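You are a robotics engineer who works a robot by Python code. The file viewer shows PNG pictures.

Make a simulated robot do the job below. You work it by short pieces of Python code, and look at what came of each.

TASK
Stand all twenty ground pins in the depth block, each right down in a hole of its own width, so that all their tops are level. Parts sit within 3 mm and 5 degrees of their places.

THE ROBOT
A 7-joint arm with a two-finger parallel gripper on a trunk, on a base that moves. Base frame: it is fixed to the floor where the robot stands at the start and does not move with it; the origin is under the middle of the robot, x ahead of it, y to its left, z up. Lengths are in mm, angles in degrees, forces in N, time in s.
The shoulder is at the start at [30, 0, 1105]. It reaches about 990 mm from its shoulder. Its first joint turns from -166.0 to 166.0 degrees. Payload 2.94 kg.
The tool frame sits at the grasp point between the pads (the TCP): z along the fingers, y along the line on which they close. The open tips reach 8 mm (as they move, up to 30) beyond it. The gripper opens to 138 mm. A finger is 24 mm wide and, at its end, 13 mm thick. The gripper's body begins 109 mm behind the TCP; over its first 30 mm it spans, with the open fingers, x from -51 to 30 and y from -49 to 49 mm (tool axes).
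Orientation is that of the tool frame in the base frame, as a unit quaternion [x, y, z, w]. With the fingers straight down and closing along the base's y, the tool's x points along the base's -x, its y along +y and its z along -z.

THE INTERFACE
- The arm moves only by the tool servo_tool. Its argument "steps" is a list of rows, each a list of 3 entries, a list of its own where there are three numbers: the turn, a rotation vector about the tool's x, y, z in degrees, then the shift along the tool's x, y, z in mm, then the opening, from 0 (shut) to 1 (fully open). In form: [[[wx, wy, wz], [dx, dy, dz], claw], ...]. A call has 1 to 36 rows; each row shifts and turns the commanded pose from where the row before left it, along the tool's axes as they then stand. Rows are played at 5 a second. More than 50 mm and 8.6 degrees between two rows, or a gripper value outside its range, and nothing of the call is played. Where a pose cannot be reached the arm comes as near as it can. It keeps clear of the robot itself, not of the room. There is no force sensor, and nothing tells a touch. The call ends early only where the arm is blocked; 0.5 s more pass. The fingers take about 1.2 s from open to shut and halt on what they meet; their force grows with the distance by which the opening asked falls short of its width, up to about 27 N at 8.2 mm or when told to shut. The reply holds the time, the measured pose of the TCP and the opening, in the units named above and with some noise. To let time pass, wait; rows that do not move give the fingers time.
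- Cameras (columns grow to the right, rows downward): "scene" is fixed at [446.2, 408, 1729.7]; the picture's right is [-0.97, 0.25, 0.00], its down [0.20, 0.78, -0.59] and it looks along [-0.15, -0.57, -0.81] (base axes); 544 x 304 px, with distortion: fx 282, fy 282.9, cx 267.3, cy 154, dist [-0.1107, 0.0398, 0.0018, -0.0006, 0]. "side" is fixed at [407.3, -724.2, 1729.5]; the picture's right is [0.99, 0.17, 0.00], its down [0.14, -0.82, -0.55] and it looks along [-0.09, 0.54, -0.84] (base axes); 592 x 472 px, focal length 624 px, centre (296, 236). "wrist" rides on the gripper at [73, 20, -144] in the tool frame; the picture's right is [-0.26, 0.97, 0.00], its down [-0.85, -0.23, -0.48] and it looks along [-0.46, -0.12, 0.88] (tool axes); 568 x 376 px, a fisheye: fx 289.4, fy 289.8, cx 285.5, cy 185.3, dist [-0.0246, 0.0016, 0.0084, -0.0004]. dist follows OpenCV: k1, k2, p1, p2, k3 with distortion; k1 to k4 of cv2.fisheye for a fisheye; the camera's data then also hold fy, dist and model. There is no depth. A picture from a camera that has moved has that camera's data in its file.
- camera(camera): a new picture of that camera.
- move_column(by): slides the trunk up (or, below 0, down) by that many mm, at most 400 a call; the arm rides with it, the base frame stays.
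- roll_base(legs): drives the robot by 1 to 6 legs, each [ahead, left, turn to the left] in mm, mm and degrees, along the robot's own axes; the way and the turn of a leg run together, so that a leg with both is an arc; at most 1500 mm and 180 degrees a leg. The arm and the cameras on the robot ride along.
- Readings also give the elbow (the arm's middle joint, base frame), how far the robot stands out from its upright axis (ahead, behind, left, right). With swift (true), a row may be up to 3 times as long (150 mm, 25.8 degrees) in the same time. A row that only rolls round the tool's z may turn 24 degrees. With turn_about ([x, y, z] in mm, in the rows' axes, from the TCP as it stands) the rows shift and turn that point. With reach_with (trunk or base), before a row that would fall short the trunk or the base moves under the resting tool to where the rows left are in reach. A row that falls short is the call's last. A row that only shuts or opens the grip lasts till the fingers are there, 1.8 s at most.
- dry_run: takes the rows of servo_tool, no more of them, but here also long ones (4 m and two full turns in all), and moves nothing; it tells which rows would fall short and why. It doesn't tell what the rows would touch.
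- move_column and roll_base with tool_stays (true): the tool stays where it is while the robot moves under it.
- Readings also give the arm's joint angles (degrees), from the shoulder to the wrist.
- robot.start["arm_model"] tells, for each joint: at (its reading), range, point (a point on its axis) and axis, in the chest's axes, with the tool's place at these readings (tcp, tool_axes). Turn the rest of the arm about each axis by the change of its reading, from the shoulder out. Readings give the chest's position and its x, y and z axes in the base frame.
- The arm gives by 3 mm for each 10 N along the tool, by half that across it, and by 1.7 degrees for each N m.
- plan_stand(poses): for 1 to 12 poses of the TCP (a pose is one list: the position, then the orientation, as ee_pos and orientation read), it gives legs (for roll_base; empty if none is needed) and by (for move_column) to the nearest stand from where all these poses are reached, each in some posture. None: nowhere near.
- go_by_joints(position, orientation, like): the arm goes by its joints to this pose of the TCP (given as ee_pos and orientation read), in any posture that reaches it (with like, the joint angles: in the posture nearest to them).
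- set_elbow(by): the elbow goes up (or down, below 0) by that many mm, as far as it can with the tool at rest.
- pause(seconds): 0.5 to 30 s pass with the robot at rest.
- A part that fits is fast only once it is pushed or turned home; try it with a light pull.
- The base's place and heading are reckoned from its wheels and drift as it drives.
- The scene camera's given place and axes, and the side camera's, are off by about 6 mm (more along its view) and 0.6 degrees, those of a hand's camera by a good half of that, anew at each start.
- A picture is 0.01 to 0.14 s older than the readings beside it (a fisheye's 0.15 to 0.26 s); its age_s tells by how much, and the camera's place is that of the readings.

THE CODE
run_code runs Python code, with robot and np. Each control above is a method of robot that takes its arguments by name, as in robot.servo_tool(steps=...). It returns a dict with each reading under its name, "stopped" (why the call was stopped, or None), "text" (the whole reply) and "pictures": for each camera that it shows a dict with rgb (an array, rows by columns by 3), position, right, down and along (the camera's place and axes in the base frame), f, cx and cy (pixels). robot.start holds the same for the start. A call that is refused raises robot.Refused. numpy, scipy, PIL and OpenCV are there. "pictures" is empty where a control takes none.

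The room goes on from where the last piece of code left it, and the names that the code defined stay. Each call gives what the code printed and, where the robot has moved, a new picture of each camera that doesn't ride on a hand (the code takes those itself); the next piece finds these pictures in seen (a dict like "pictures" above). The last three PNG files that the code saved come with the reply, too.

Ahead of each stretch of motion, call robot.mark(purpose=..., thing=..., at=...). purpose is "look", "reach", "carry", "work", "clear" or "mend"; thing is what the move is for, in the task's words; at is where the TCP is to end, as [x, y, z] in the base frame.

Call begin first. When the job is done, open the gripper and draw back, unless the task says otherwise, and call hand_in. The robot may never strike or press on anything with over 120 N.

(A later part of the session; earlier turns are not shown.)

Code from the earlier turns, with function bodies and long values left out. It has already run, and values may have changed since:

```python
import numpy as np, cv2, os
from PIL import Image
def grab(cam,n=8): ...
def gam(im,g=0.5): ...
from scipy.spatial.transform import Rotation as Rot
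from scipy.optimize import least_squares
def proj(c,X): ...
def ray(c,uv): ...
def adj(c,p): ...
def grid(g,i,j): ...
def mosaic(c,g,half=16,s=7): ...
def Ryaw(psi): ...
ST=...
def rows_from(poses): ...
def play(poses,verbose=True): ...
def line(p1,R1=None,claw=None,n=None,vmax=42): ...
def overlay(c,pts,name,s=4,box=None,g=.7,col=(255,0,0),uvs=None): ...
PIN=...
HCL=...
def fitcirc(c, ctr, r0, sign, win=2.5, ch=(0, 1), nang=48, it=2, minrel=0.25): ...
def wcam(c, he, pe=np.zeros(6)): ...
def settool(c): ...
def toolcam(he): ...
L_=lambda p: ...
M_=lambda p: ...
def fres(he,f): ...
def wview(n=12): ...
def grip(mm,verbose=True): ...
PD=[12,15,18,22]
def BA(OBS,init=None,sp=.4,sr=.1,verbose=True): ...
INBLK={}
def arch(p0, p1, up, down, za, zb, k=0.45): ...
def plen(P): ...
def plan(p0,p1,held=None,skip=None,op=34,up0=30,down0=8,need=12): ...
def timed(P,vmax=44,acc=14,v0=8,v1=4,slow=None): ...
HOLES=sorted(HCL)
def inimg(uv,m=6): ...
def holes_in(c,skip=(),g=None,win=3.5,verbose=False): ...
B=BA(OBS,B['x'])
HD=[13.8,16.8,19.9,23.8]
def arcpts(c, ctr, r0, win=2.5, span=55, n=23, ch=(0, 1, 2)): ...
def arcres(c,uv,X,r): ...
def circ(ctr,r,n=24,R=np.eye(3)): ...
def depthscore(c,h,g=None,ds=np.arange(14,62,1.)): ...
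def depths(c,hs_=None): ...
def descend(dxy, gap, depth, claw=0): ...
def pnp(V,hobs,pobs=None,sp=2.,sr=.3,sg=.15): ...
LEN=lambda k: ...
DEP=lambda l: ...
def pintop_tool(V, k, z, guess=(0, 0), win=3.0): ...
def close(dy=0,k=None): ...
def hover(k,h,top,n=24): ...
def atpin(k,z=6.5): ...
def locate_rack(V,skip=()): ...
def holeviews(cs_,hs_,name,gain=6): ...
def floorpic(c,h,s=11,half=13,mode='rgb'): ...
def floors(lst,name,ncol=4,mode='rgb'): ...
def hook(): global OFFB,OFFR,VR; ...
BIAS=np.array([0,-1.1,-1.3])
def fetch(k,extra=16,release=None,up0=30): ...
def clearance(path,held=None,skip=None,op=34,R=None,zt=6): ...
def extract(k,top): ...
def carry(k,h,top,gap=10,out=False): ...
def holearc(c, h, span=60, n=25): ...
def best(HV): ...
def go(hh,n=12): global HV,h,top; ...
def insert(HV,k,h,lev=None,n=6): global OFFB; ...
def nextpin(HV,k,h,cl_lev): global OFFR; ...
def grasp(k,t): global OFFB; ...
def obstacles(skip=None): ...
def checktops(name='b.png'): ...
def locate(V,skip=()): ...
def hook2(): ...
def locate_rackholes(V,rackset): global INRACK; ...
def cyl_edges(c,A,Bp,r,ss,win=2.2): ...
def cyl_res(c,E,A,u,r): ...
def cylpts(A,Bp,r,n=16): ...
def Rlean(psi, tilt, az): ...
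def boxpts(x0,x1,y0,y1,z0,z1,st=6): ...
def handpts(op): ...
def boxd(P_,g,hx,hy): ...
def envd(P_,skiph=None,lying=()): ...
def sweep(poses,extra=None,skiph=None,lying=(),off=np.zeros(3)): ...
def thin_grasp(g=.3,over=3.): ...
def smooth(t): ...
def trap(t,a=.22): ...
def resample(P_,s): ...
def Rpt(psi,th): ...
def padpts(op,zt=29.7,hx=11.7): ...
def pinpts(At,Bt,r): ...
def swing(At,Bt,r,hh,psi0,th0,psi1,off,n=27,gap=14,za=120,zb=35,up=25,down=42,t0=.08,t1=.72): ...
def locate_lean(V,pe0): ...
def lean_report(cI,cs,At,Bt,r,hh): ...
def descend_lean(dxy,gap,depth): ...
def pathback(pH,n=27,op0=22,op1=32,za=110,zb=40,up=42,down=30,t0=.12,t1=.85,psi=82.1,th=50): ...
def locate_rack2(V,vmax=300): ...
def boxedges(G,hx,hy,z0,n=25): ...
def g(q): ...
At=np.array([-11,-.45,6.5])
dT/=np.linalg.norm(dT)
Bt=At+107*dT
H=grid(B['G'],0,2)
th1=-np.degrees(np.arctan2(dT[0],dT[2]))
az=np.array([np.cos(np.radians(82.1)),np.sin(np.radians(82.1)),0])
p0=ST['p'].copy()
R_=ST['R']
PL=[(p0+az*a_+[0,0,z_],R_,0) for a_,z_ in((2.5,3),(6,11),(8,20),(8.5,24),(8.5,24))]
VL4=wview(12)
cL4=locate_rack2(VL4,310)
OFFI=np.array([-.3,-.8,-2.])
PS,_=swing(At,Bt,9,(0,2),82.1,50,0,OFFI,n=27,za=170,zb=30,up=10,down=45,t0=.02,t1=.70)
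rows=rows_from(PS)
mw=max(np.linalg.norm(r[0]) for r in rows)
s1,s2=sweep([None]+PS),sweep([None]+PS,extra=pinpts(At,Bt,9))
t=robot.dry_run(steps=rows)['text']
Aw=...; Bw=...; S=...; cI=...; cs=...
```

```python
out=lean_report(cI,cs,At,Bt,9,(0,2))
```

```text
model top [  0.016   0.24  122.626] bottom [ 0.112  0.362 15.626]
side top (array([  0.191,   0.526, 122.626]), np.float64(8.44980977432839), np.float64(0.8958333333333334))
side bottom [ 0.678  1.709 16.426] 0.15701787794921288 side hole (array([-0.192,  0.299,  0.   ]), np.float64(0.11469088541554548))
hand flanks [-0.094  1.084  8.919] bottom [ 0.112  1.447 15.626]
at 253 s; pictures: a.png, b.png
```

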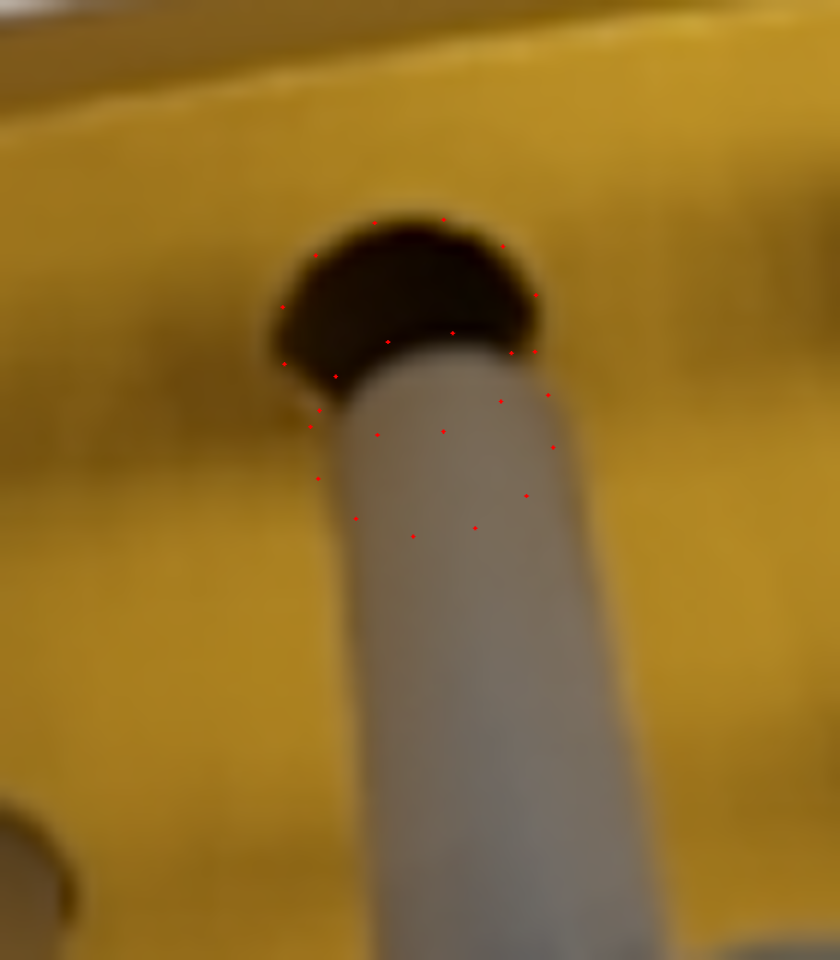

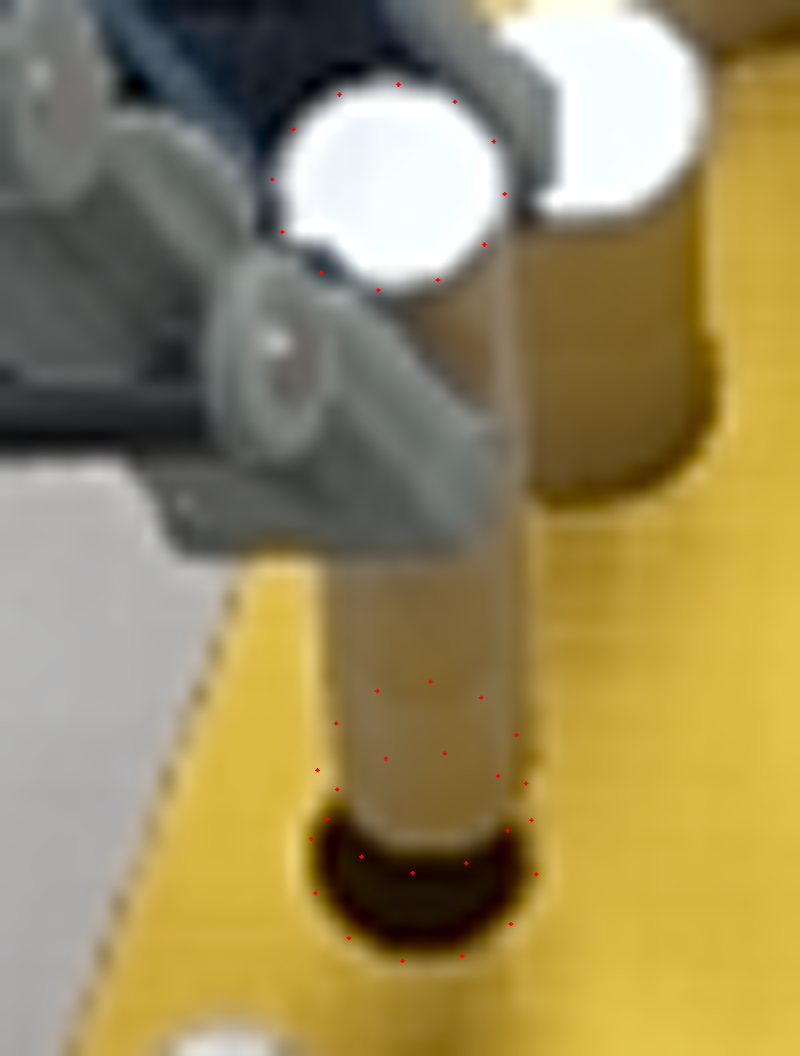

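```python
At=cI['tR'].T@(H+[.25,.25,122.6]-cI['tp']); Bt=cI['tR'].T@(H+[.7,1.5,15.6]-cI['tp']); print(At,Bt)
d=cI['tR']@(Bt-At); d/=np.linalg.norm(d); w=np.cross(d,[0,0,-1]); dR=Rot.from_rotvec(w).as_matrix(); print(np.degrees(w))
R2=dR@ST['R']; Bnew=cI['tp']+dR@cI['tR']@Bt; dp=H+[0,0,3.5]-Bnew; print(dp)
p2=ST['p']+dp
r=play(line(p2,R2,n=3)+[(p2,R2,0)])
VI2=wview(12); cI2=locate_lean(VI2,np.r_[-2,0,-1,0,0,0]); S=grab('side',12); cs=adj(S,B['side'])
out=lean_report(cI2,cs,At,Bt,9,(0,2))
```

```text
[-11.206  -0.439   6.613] [ 29.041   0.691 105.757]
[-0.669  0.241  0.   ]
[ -0.242  -0.228 -12.044]
t 254.0 n 4 pos [ 310.6 -371.2 1033. ] err [-0.419 -1.603 -0.912] rot [ 0.151 -0.11  -0.335] open 17.7 stopped None
  implied-cmd [ 1.487 -0.985 -0.787] [ 0.249 -0.119 -0.145]
  n 4 [(0, 1), (0, 3), (0, 4), (1, 3)] pe [-1.142 -0.689  1.823  0.144 -0.005 -0.121] rms 0.6038548399820867 true-cmd [ 0.345 -1.674  1.036] [ 0.393 -0.123 -0.267]
model top [  0.631  -1.16  111.942] bottom [ 0.759 -0.547  4.935]
side top (array([ -0.228,  -1.721, 111.942]), np.float64(8.403242893656273), np.float64(0.8541666666666666))
side bottom [ 0.243 -1.103  5.735] 0.1289441403892821 side hole (array([-0.191,  0.056,  0.   ]), np.float64(0.09701317486020791))
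hand flanks [-0.367 -0.01   8.899] bottom [ 0.759 -0.557  4.935]
at 254 s; pictures: scene, side, a.png, b.png
```

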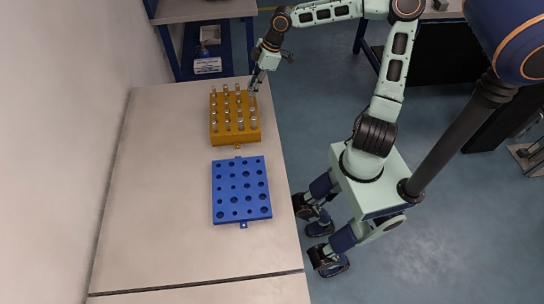

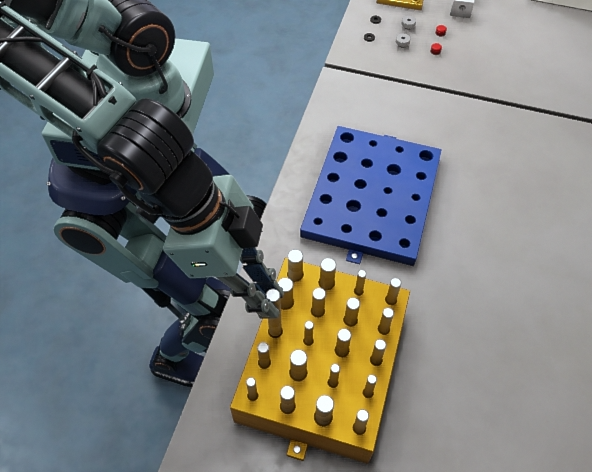

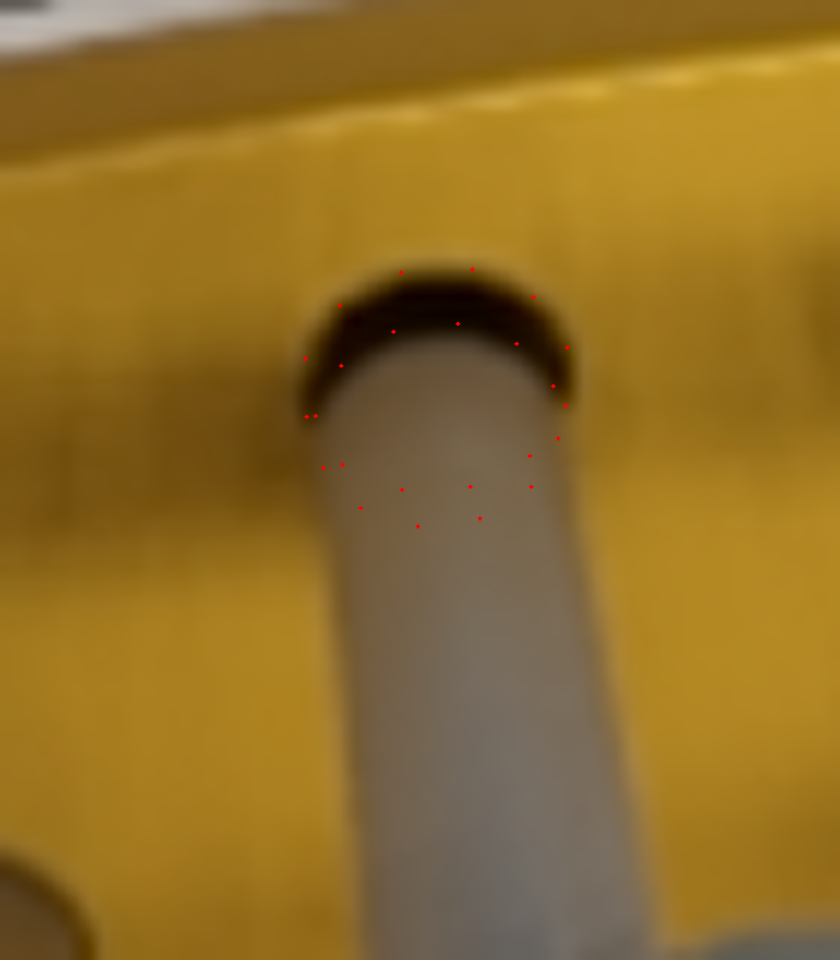

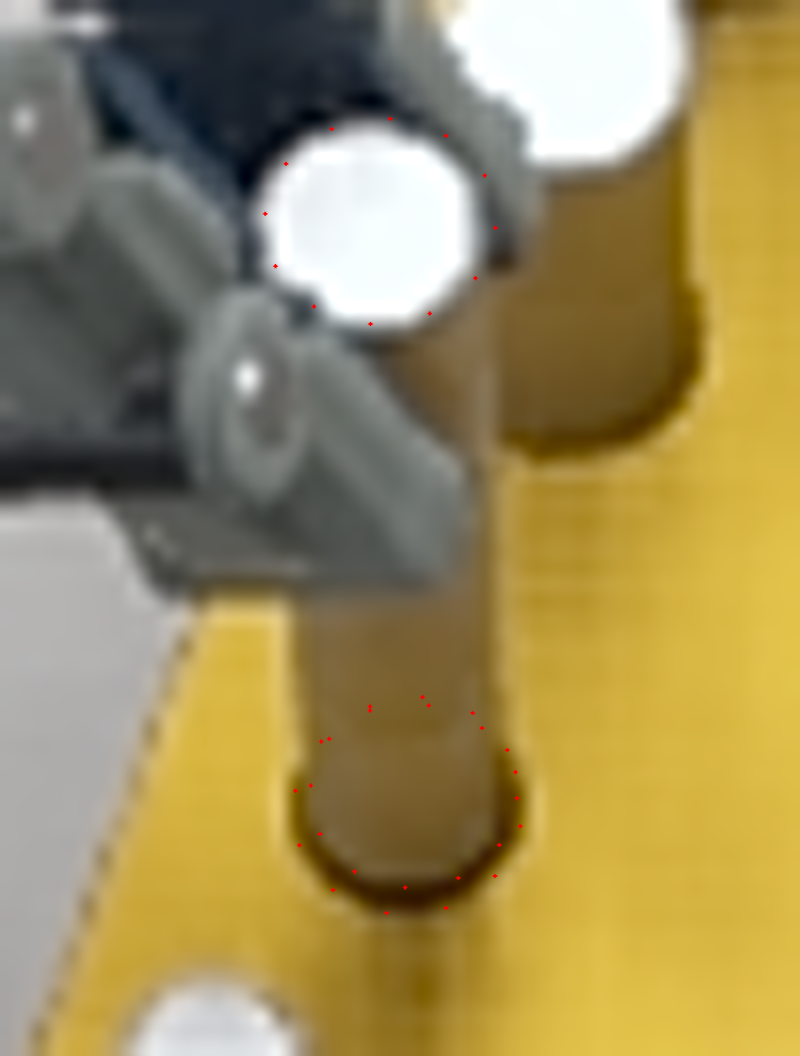

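```python
p0=ST['p'].copy(); R_=ST['R']; dxy=np.array([-.25,.8])
zs=[1,3.5,7,13,24,37,49,56,59.5,59.5]; w=[.9,1,1,1,1.1,1.2,1.3,1.3,1.3,1.3]
r=play([(p0+np.r_[dxy*a_,-z_],R_,0) for z_,a_ in zip(zs,w)])
VI3=wview(12); cI3=locate_lean(VI3,np.r_[-1.5,0,0,0,0,0]); S=grab('side',12); cs=adj(S,B['side'])
Aw,Bw=cI3['tp']+cI3['tR']@At,cI3['tp']+cI3['tR']@Bt; print(Aw-H,Bw-H)
f=fitcirc(cs,Aw,8.4,-1,win=2.5,it=3,ch=(2,)); print('side top',None if f is None else (f['X']-H,f['r'],f['frac']))
overlay(cI3,np.vstack([cylpts(Aw,Bw,9,12),circ(H,10,12)]),'a.png',3,(120,20,440,260))
overlay(cs,np.vstack([circ(H+[0,0,51.5],9,12),circ(H,10,12)]),'b.png',10,(230,275,320,365))
for op in(18,24,27,30): print(op,envd(handpts(op)@cI3['tR'].T+cI3['tp']))
```

```text
t 256.1 n 10 pos [ 310.4 -368.1  974.5] err [-0.294  0.457  0.088] rot [ 0.016 -0.11  -0.245] open 17.7 stopped None
  implied-cmd [1.407 0.724 1.873] [ 0.022 -0.202 -0.302]
  n 3 [(0, 1), (0, 3), (0, 4)] pe [-1.284 -1.919 -1.158  0.102 -0.012 -0.074] rms 0.3253052712048502 true-cmd [ 0.123 -1.195  0.716] [ 0.124 -0.213 -0.376]
[ 0.085  0.325 52.144] [  0.381   0.437 -54.864]
side top (array([-0.081,  0.911, 52.144]), np.float64(8.481506263196062), np.float64(0.9583333333333334))
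18 {'block': np.float64(21.49846258133323), 'rack': np.float64(189.60161814078918), 'table': np.float64(85.60991497534258), 'pins': np.float64(9.744626053420685)}
24 {'block': np.float64(21.469962141591964), 'rack': np.float64(186.77583875488034), 'table': np.float64(85.58141453560131), 'pins': np.float64(7.5139736933367045)}
27 {'block': np.float64(21.455711921721445), 'rack': np.float64(185.36474195264097), 'table': np.float64(85.56716431573079), 'pins': np.float64(6.597476711987672)}
30 {'block': np.float64(21.441461701850812), 'rack': np.float64(183.95487709347324), 'table': np.float64(85.55291409586016), 'pins': np.float64(5.889132264559368)}
at 256 s; pictures: scene, side, a.png, b.png
```

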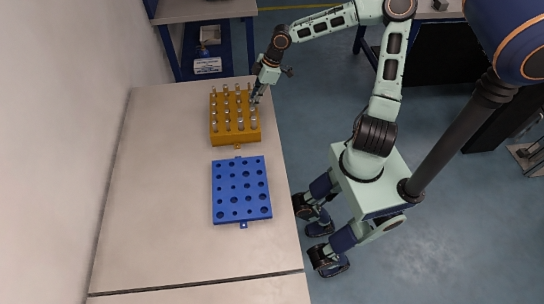

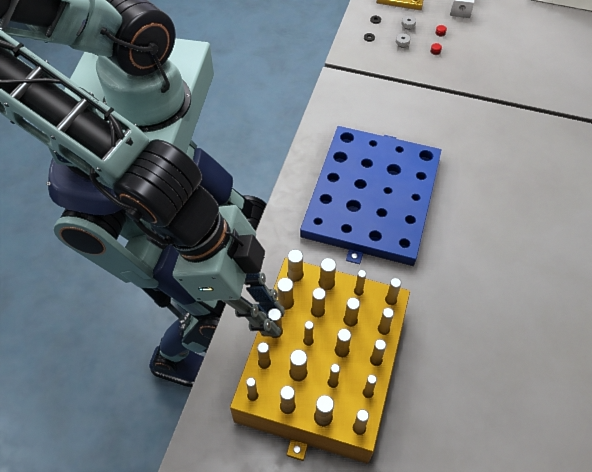

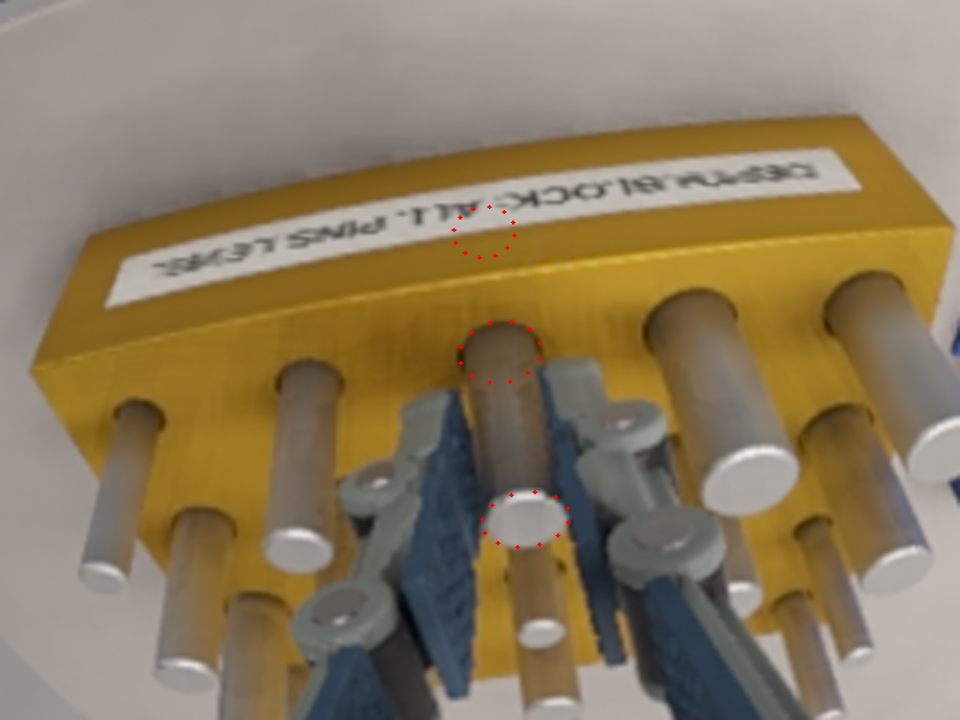

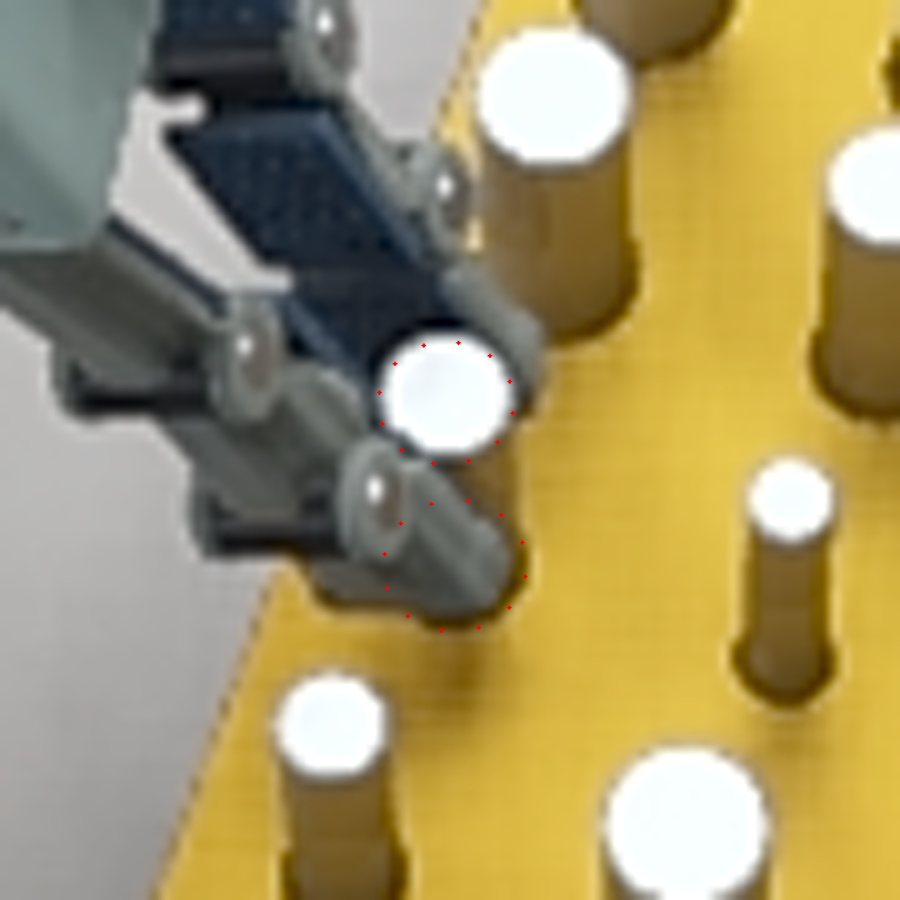

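```python
p0=ST['p'].copy(); R_=ST['R']; pE=p0+[-70,0,150]
t=np.linspace(0,1,30)[:,None]; a_=p0+[0,0,45]; b_=p0+[0,0,100]
P_=np.vstack([p0+(a_-p0)*t,(1-t)**2*a_+2*t*(1-t)*b_+t**2*pE]); Q=timed(P_,vmax=36,v0=6,v1=5)
PS=[(q,R_,(26+ (80-26)*smooth((q[2]-p0[2]-50)/85))/138) for q in Q]
s1=sweep([(p0,R_,26/138)]+PS); t_=robot.dry_run(steps=rows_from(PS))['text']; print(len(PS),s1,t_)
if s1['pins'][0]>5 and 'every row' in t_:
    robot.mark(purpose='clear',thing='ground pin',at=[float(x) for x in pE])
    grip(26); INBLK[(0,2)]=(1,3)
    r=play(PS); print(r['text'])
    cs,out=checktops()
    VE=wview(12); Image.fromarray(gam(VE['avg'],.8)).resize((1136,752),Image.BICUBIC).save('a.png')
```

```text
7 {'block': (27.2, 0), 'rack': (186.8, 0), 'table': (91.3, 0), 'pins': (8.8, 0)} every row is in reach
t 256.9 n 1 pos [ 310.3 -369.2  973.4] err [-0.394 -0.643 -1.012] rot [ 0.151  0.249 -0.337] open 25.9 stopped None
t 258.8 n 7 pos [ 237.9 -368.5 1123.2] err [-2.794  0.057 -1.212] rot [ 0.197 -0.108  0.024] open 80.2 stopped None
time: 258.8
ee_pos: [237.9, -368.5, 1123.2]
orientation: [-0.001, 0.981, -0.004, 0.192]
opening: 80.2
joint angles: [-35.1, -45.4, -73.7, 109.0, -31.8, 68.6, -32.6]
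elbow: [-153.0, -168.8, 1364.2]
joints allow a turn about the tool's z of: [250.0, -160.0]
trunk travel left (down, up): [-325.0, 129.0]
robot x, y, heading: [0.7, 3.0, -0.0]
stands out: [283.0, 283.0, 283.0, 432.0]
chest position: [-0.4, -0.3, 1104.4]
chest axes: [[1.0, 0.0, -0.0001], [0.0, 1.0, 0.0001], [0.0001, -0.0001, 1.0]]
4  51.9 d20.6 1.0 |  51.7 d20.8 0.9 |  51.5 d10.8 0.9 |  51.2 d13.7 1.0
3  52.4 d20.9 1.0 |  52.6 d17.1 1.0 |  50.9 d16.7 0.9 |  51.6 d13.6 1.0
2  51.4 d16.7 1.0 |  51.5 d10.9 1.0 |  51.1 d16.8 1.0 |  52.2 d13.5 0.9
1  51.9 d13.5 1.0 |  52.6 d20.6 1.0 |  52.2 d10.7 0.9 |  51.2 d10.6 1.0
0  51.6 d10.5 1.0 |  52.9 d16.7 1.0 |  52.8 d20.5 1.0 |  51.5 d13.4 1.0
  implied-cmd [-0.599 -0.062  0.345] [ 0.178 -0.121  0.088]
at 259 s; pictures: scene, side, b.png, a.png
```

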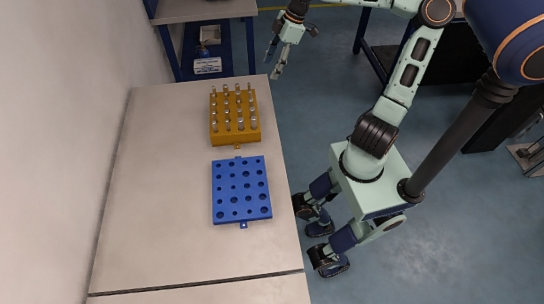

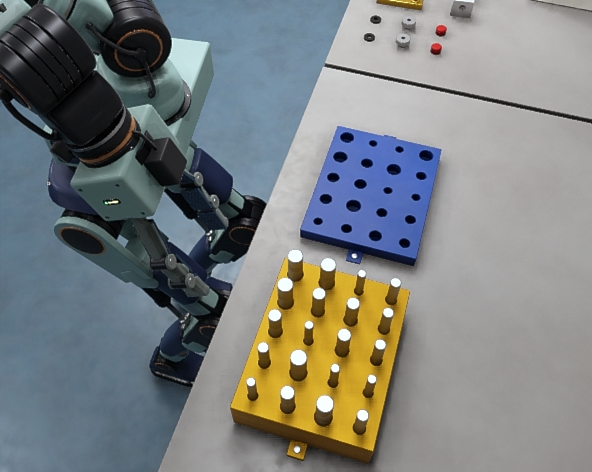

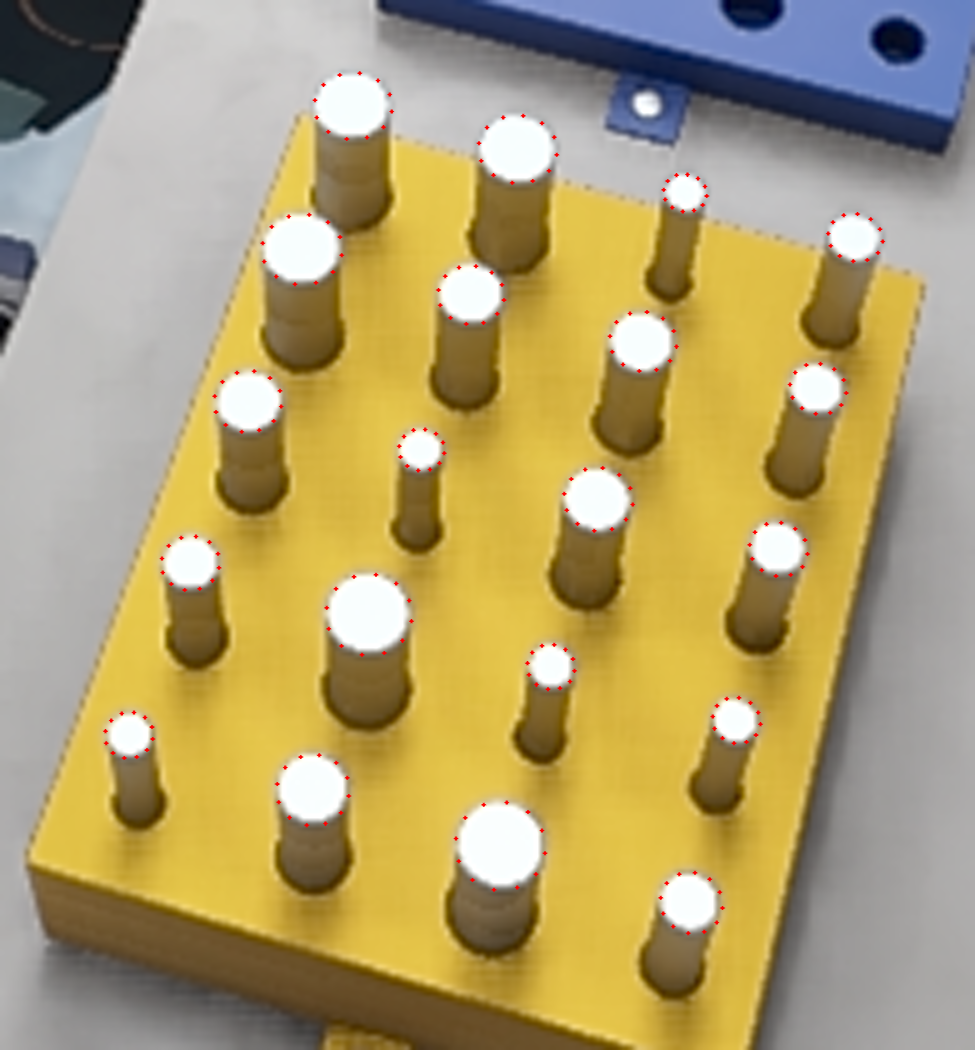

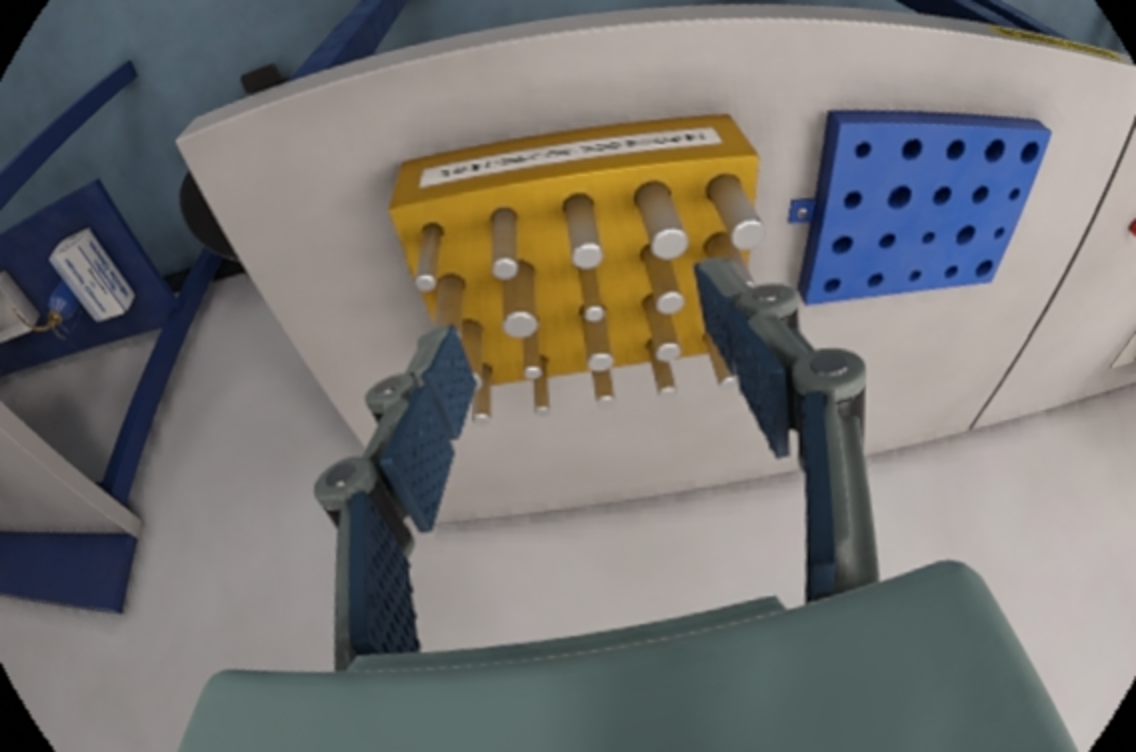

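```python
print('pins',len(INBLK),len(set(INBLK.values())),'widths match',all(PIN[k][0]==HCL[h] for h,k in INBLK.items()))
print('measured top d vs hole d',sorted((round(HD[HCL[h]]-2*f['r'],1)) for h,(P_,f) in out.items()))
cE=wcam(VE,B['he'],np.r_[BIAS,0,0,0])
for it,win in enumerate((4,2.2)):
    ob={}
    for h in HOLES:
        X=grid(B['G'],*h)+[0,0,51.6]; r0=PD[HCL[h]]/2-.2; f=fitcirc(cE,X,r0,-1,win=win,it=3,ch=(2,))
        if f and f['frac']>.6 and abs(f['r']-r0)<1.0 and h not in((1,0),(2,0),(1,4),(2,4),(3,4)): ob[h]=(X,f['uv'])
    Xs=np.array([o[0] for o in ob.values()]); uv=np.array([o[1] for o in ob.values()])
    s=least_squares(lambda pe:np.r_[((proj(wcam(VE,B['he'],pe),Xs)-uv)/.45).ravel(),(pe[:3]-BIAS)/2,pe[3:]/.2],np.r_[BIAS,0,0,0],loss='soft_l1'); cE=wcam(VE,B['he'],s.x)
for h,(X,u) in ob.items():
    A_=np.zeros((3,3)); b_=np.zeros(3)
    for c,uu in((cE,u),(cs,out[h][1]['uv'])):
        d=ray(c,uu)[0]; d/=np.linalg.norm(d); M=np.eye(3)-np.outer(d,d); A_+=M; b_+=M@c['position']
    print(h,np.round(np.linalg.solve(A_,b_)-grid(B['G'],*h),1))
overlay(cE,np.vstack([circ(grid(B['G'],*h)+[0,0,51.6],PD[HCL[h]]/2,10) for h in HOLES]),'a.png',5,(185,50,395,220),g=.8)
```

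```text
pins 20 20 widths match True
measured top d vs hole d [np.float64(2.8), np.float64(2.9), np.float64(2.9), np.float64(3.0), np.float64(3.0), np.float64(3.1), np.float64(3.1), np.float64(3.1), np.float64(3.2), np.float64(3.2), np.float64(3.2), np.float64(3.2), np.float64(3.2), np.float64(3.2), np.float64(3.2), np.float64(3.3), np.float64(3.3), np.float64(3.3), np.float64(3.3), np.float64(3.4)]
(0, 0) [ 0.2  0.  51.8]
(0, 1) [-0.  -0.1 52. ]
(0, 2) [ 0.3 -0.2 51.9]
(0, 3) [-0.3  0.1 51.9]
(0, 4) [-0.5  0.1 52.1]
(1, 1) [-0.3  0.3 51.7]
(1, 2) [-0.4 -0.3 51.8]
(1, 3) [-0.2  0.3 51.9]
(2, 1) [-0.   0.3 51.7]
(2, 2) [-0.5 -0.2 51.6]
(2, 3) [-0.5 -0.4 51.6]
at 259 s; pictures: a.png
```

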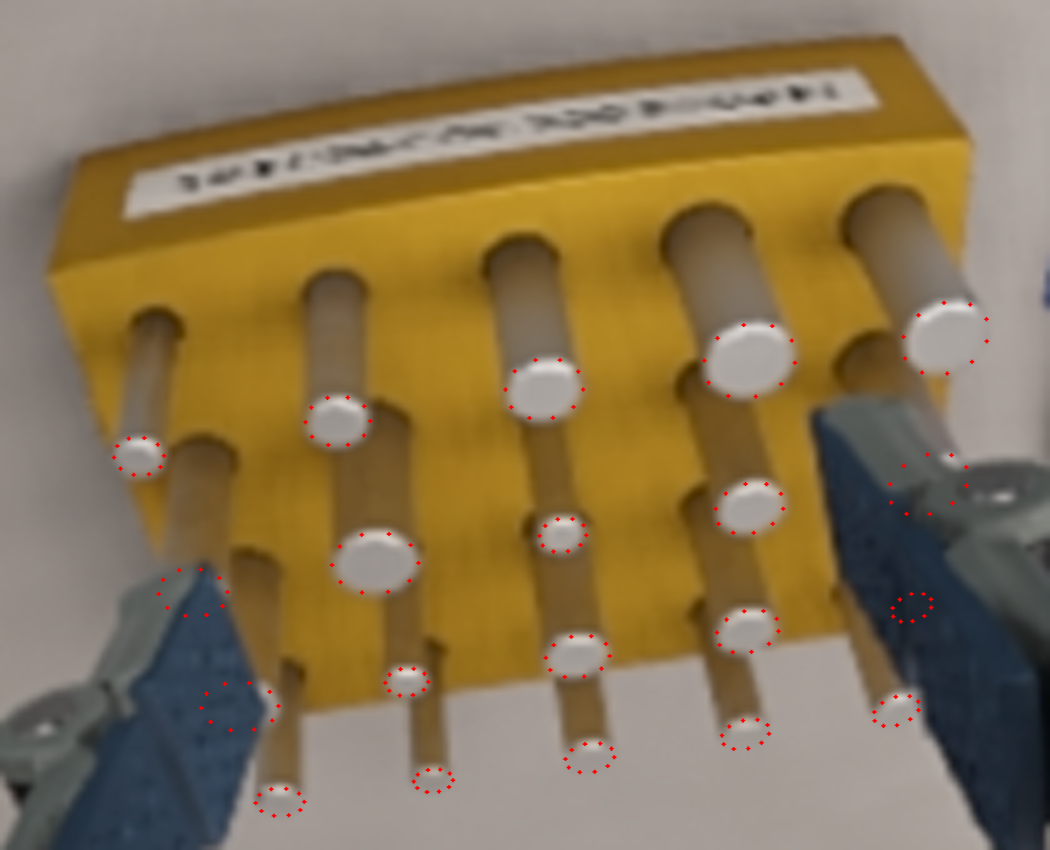

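Request:
hand_in()

```text
Handed in.
```

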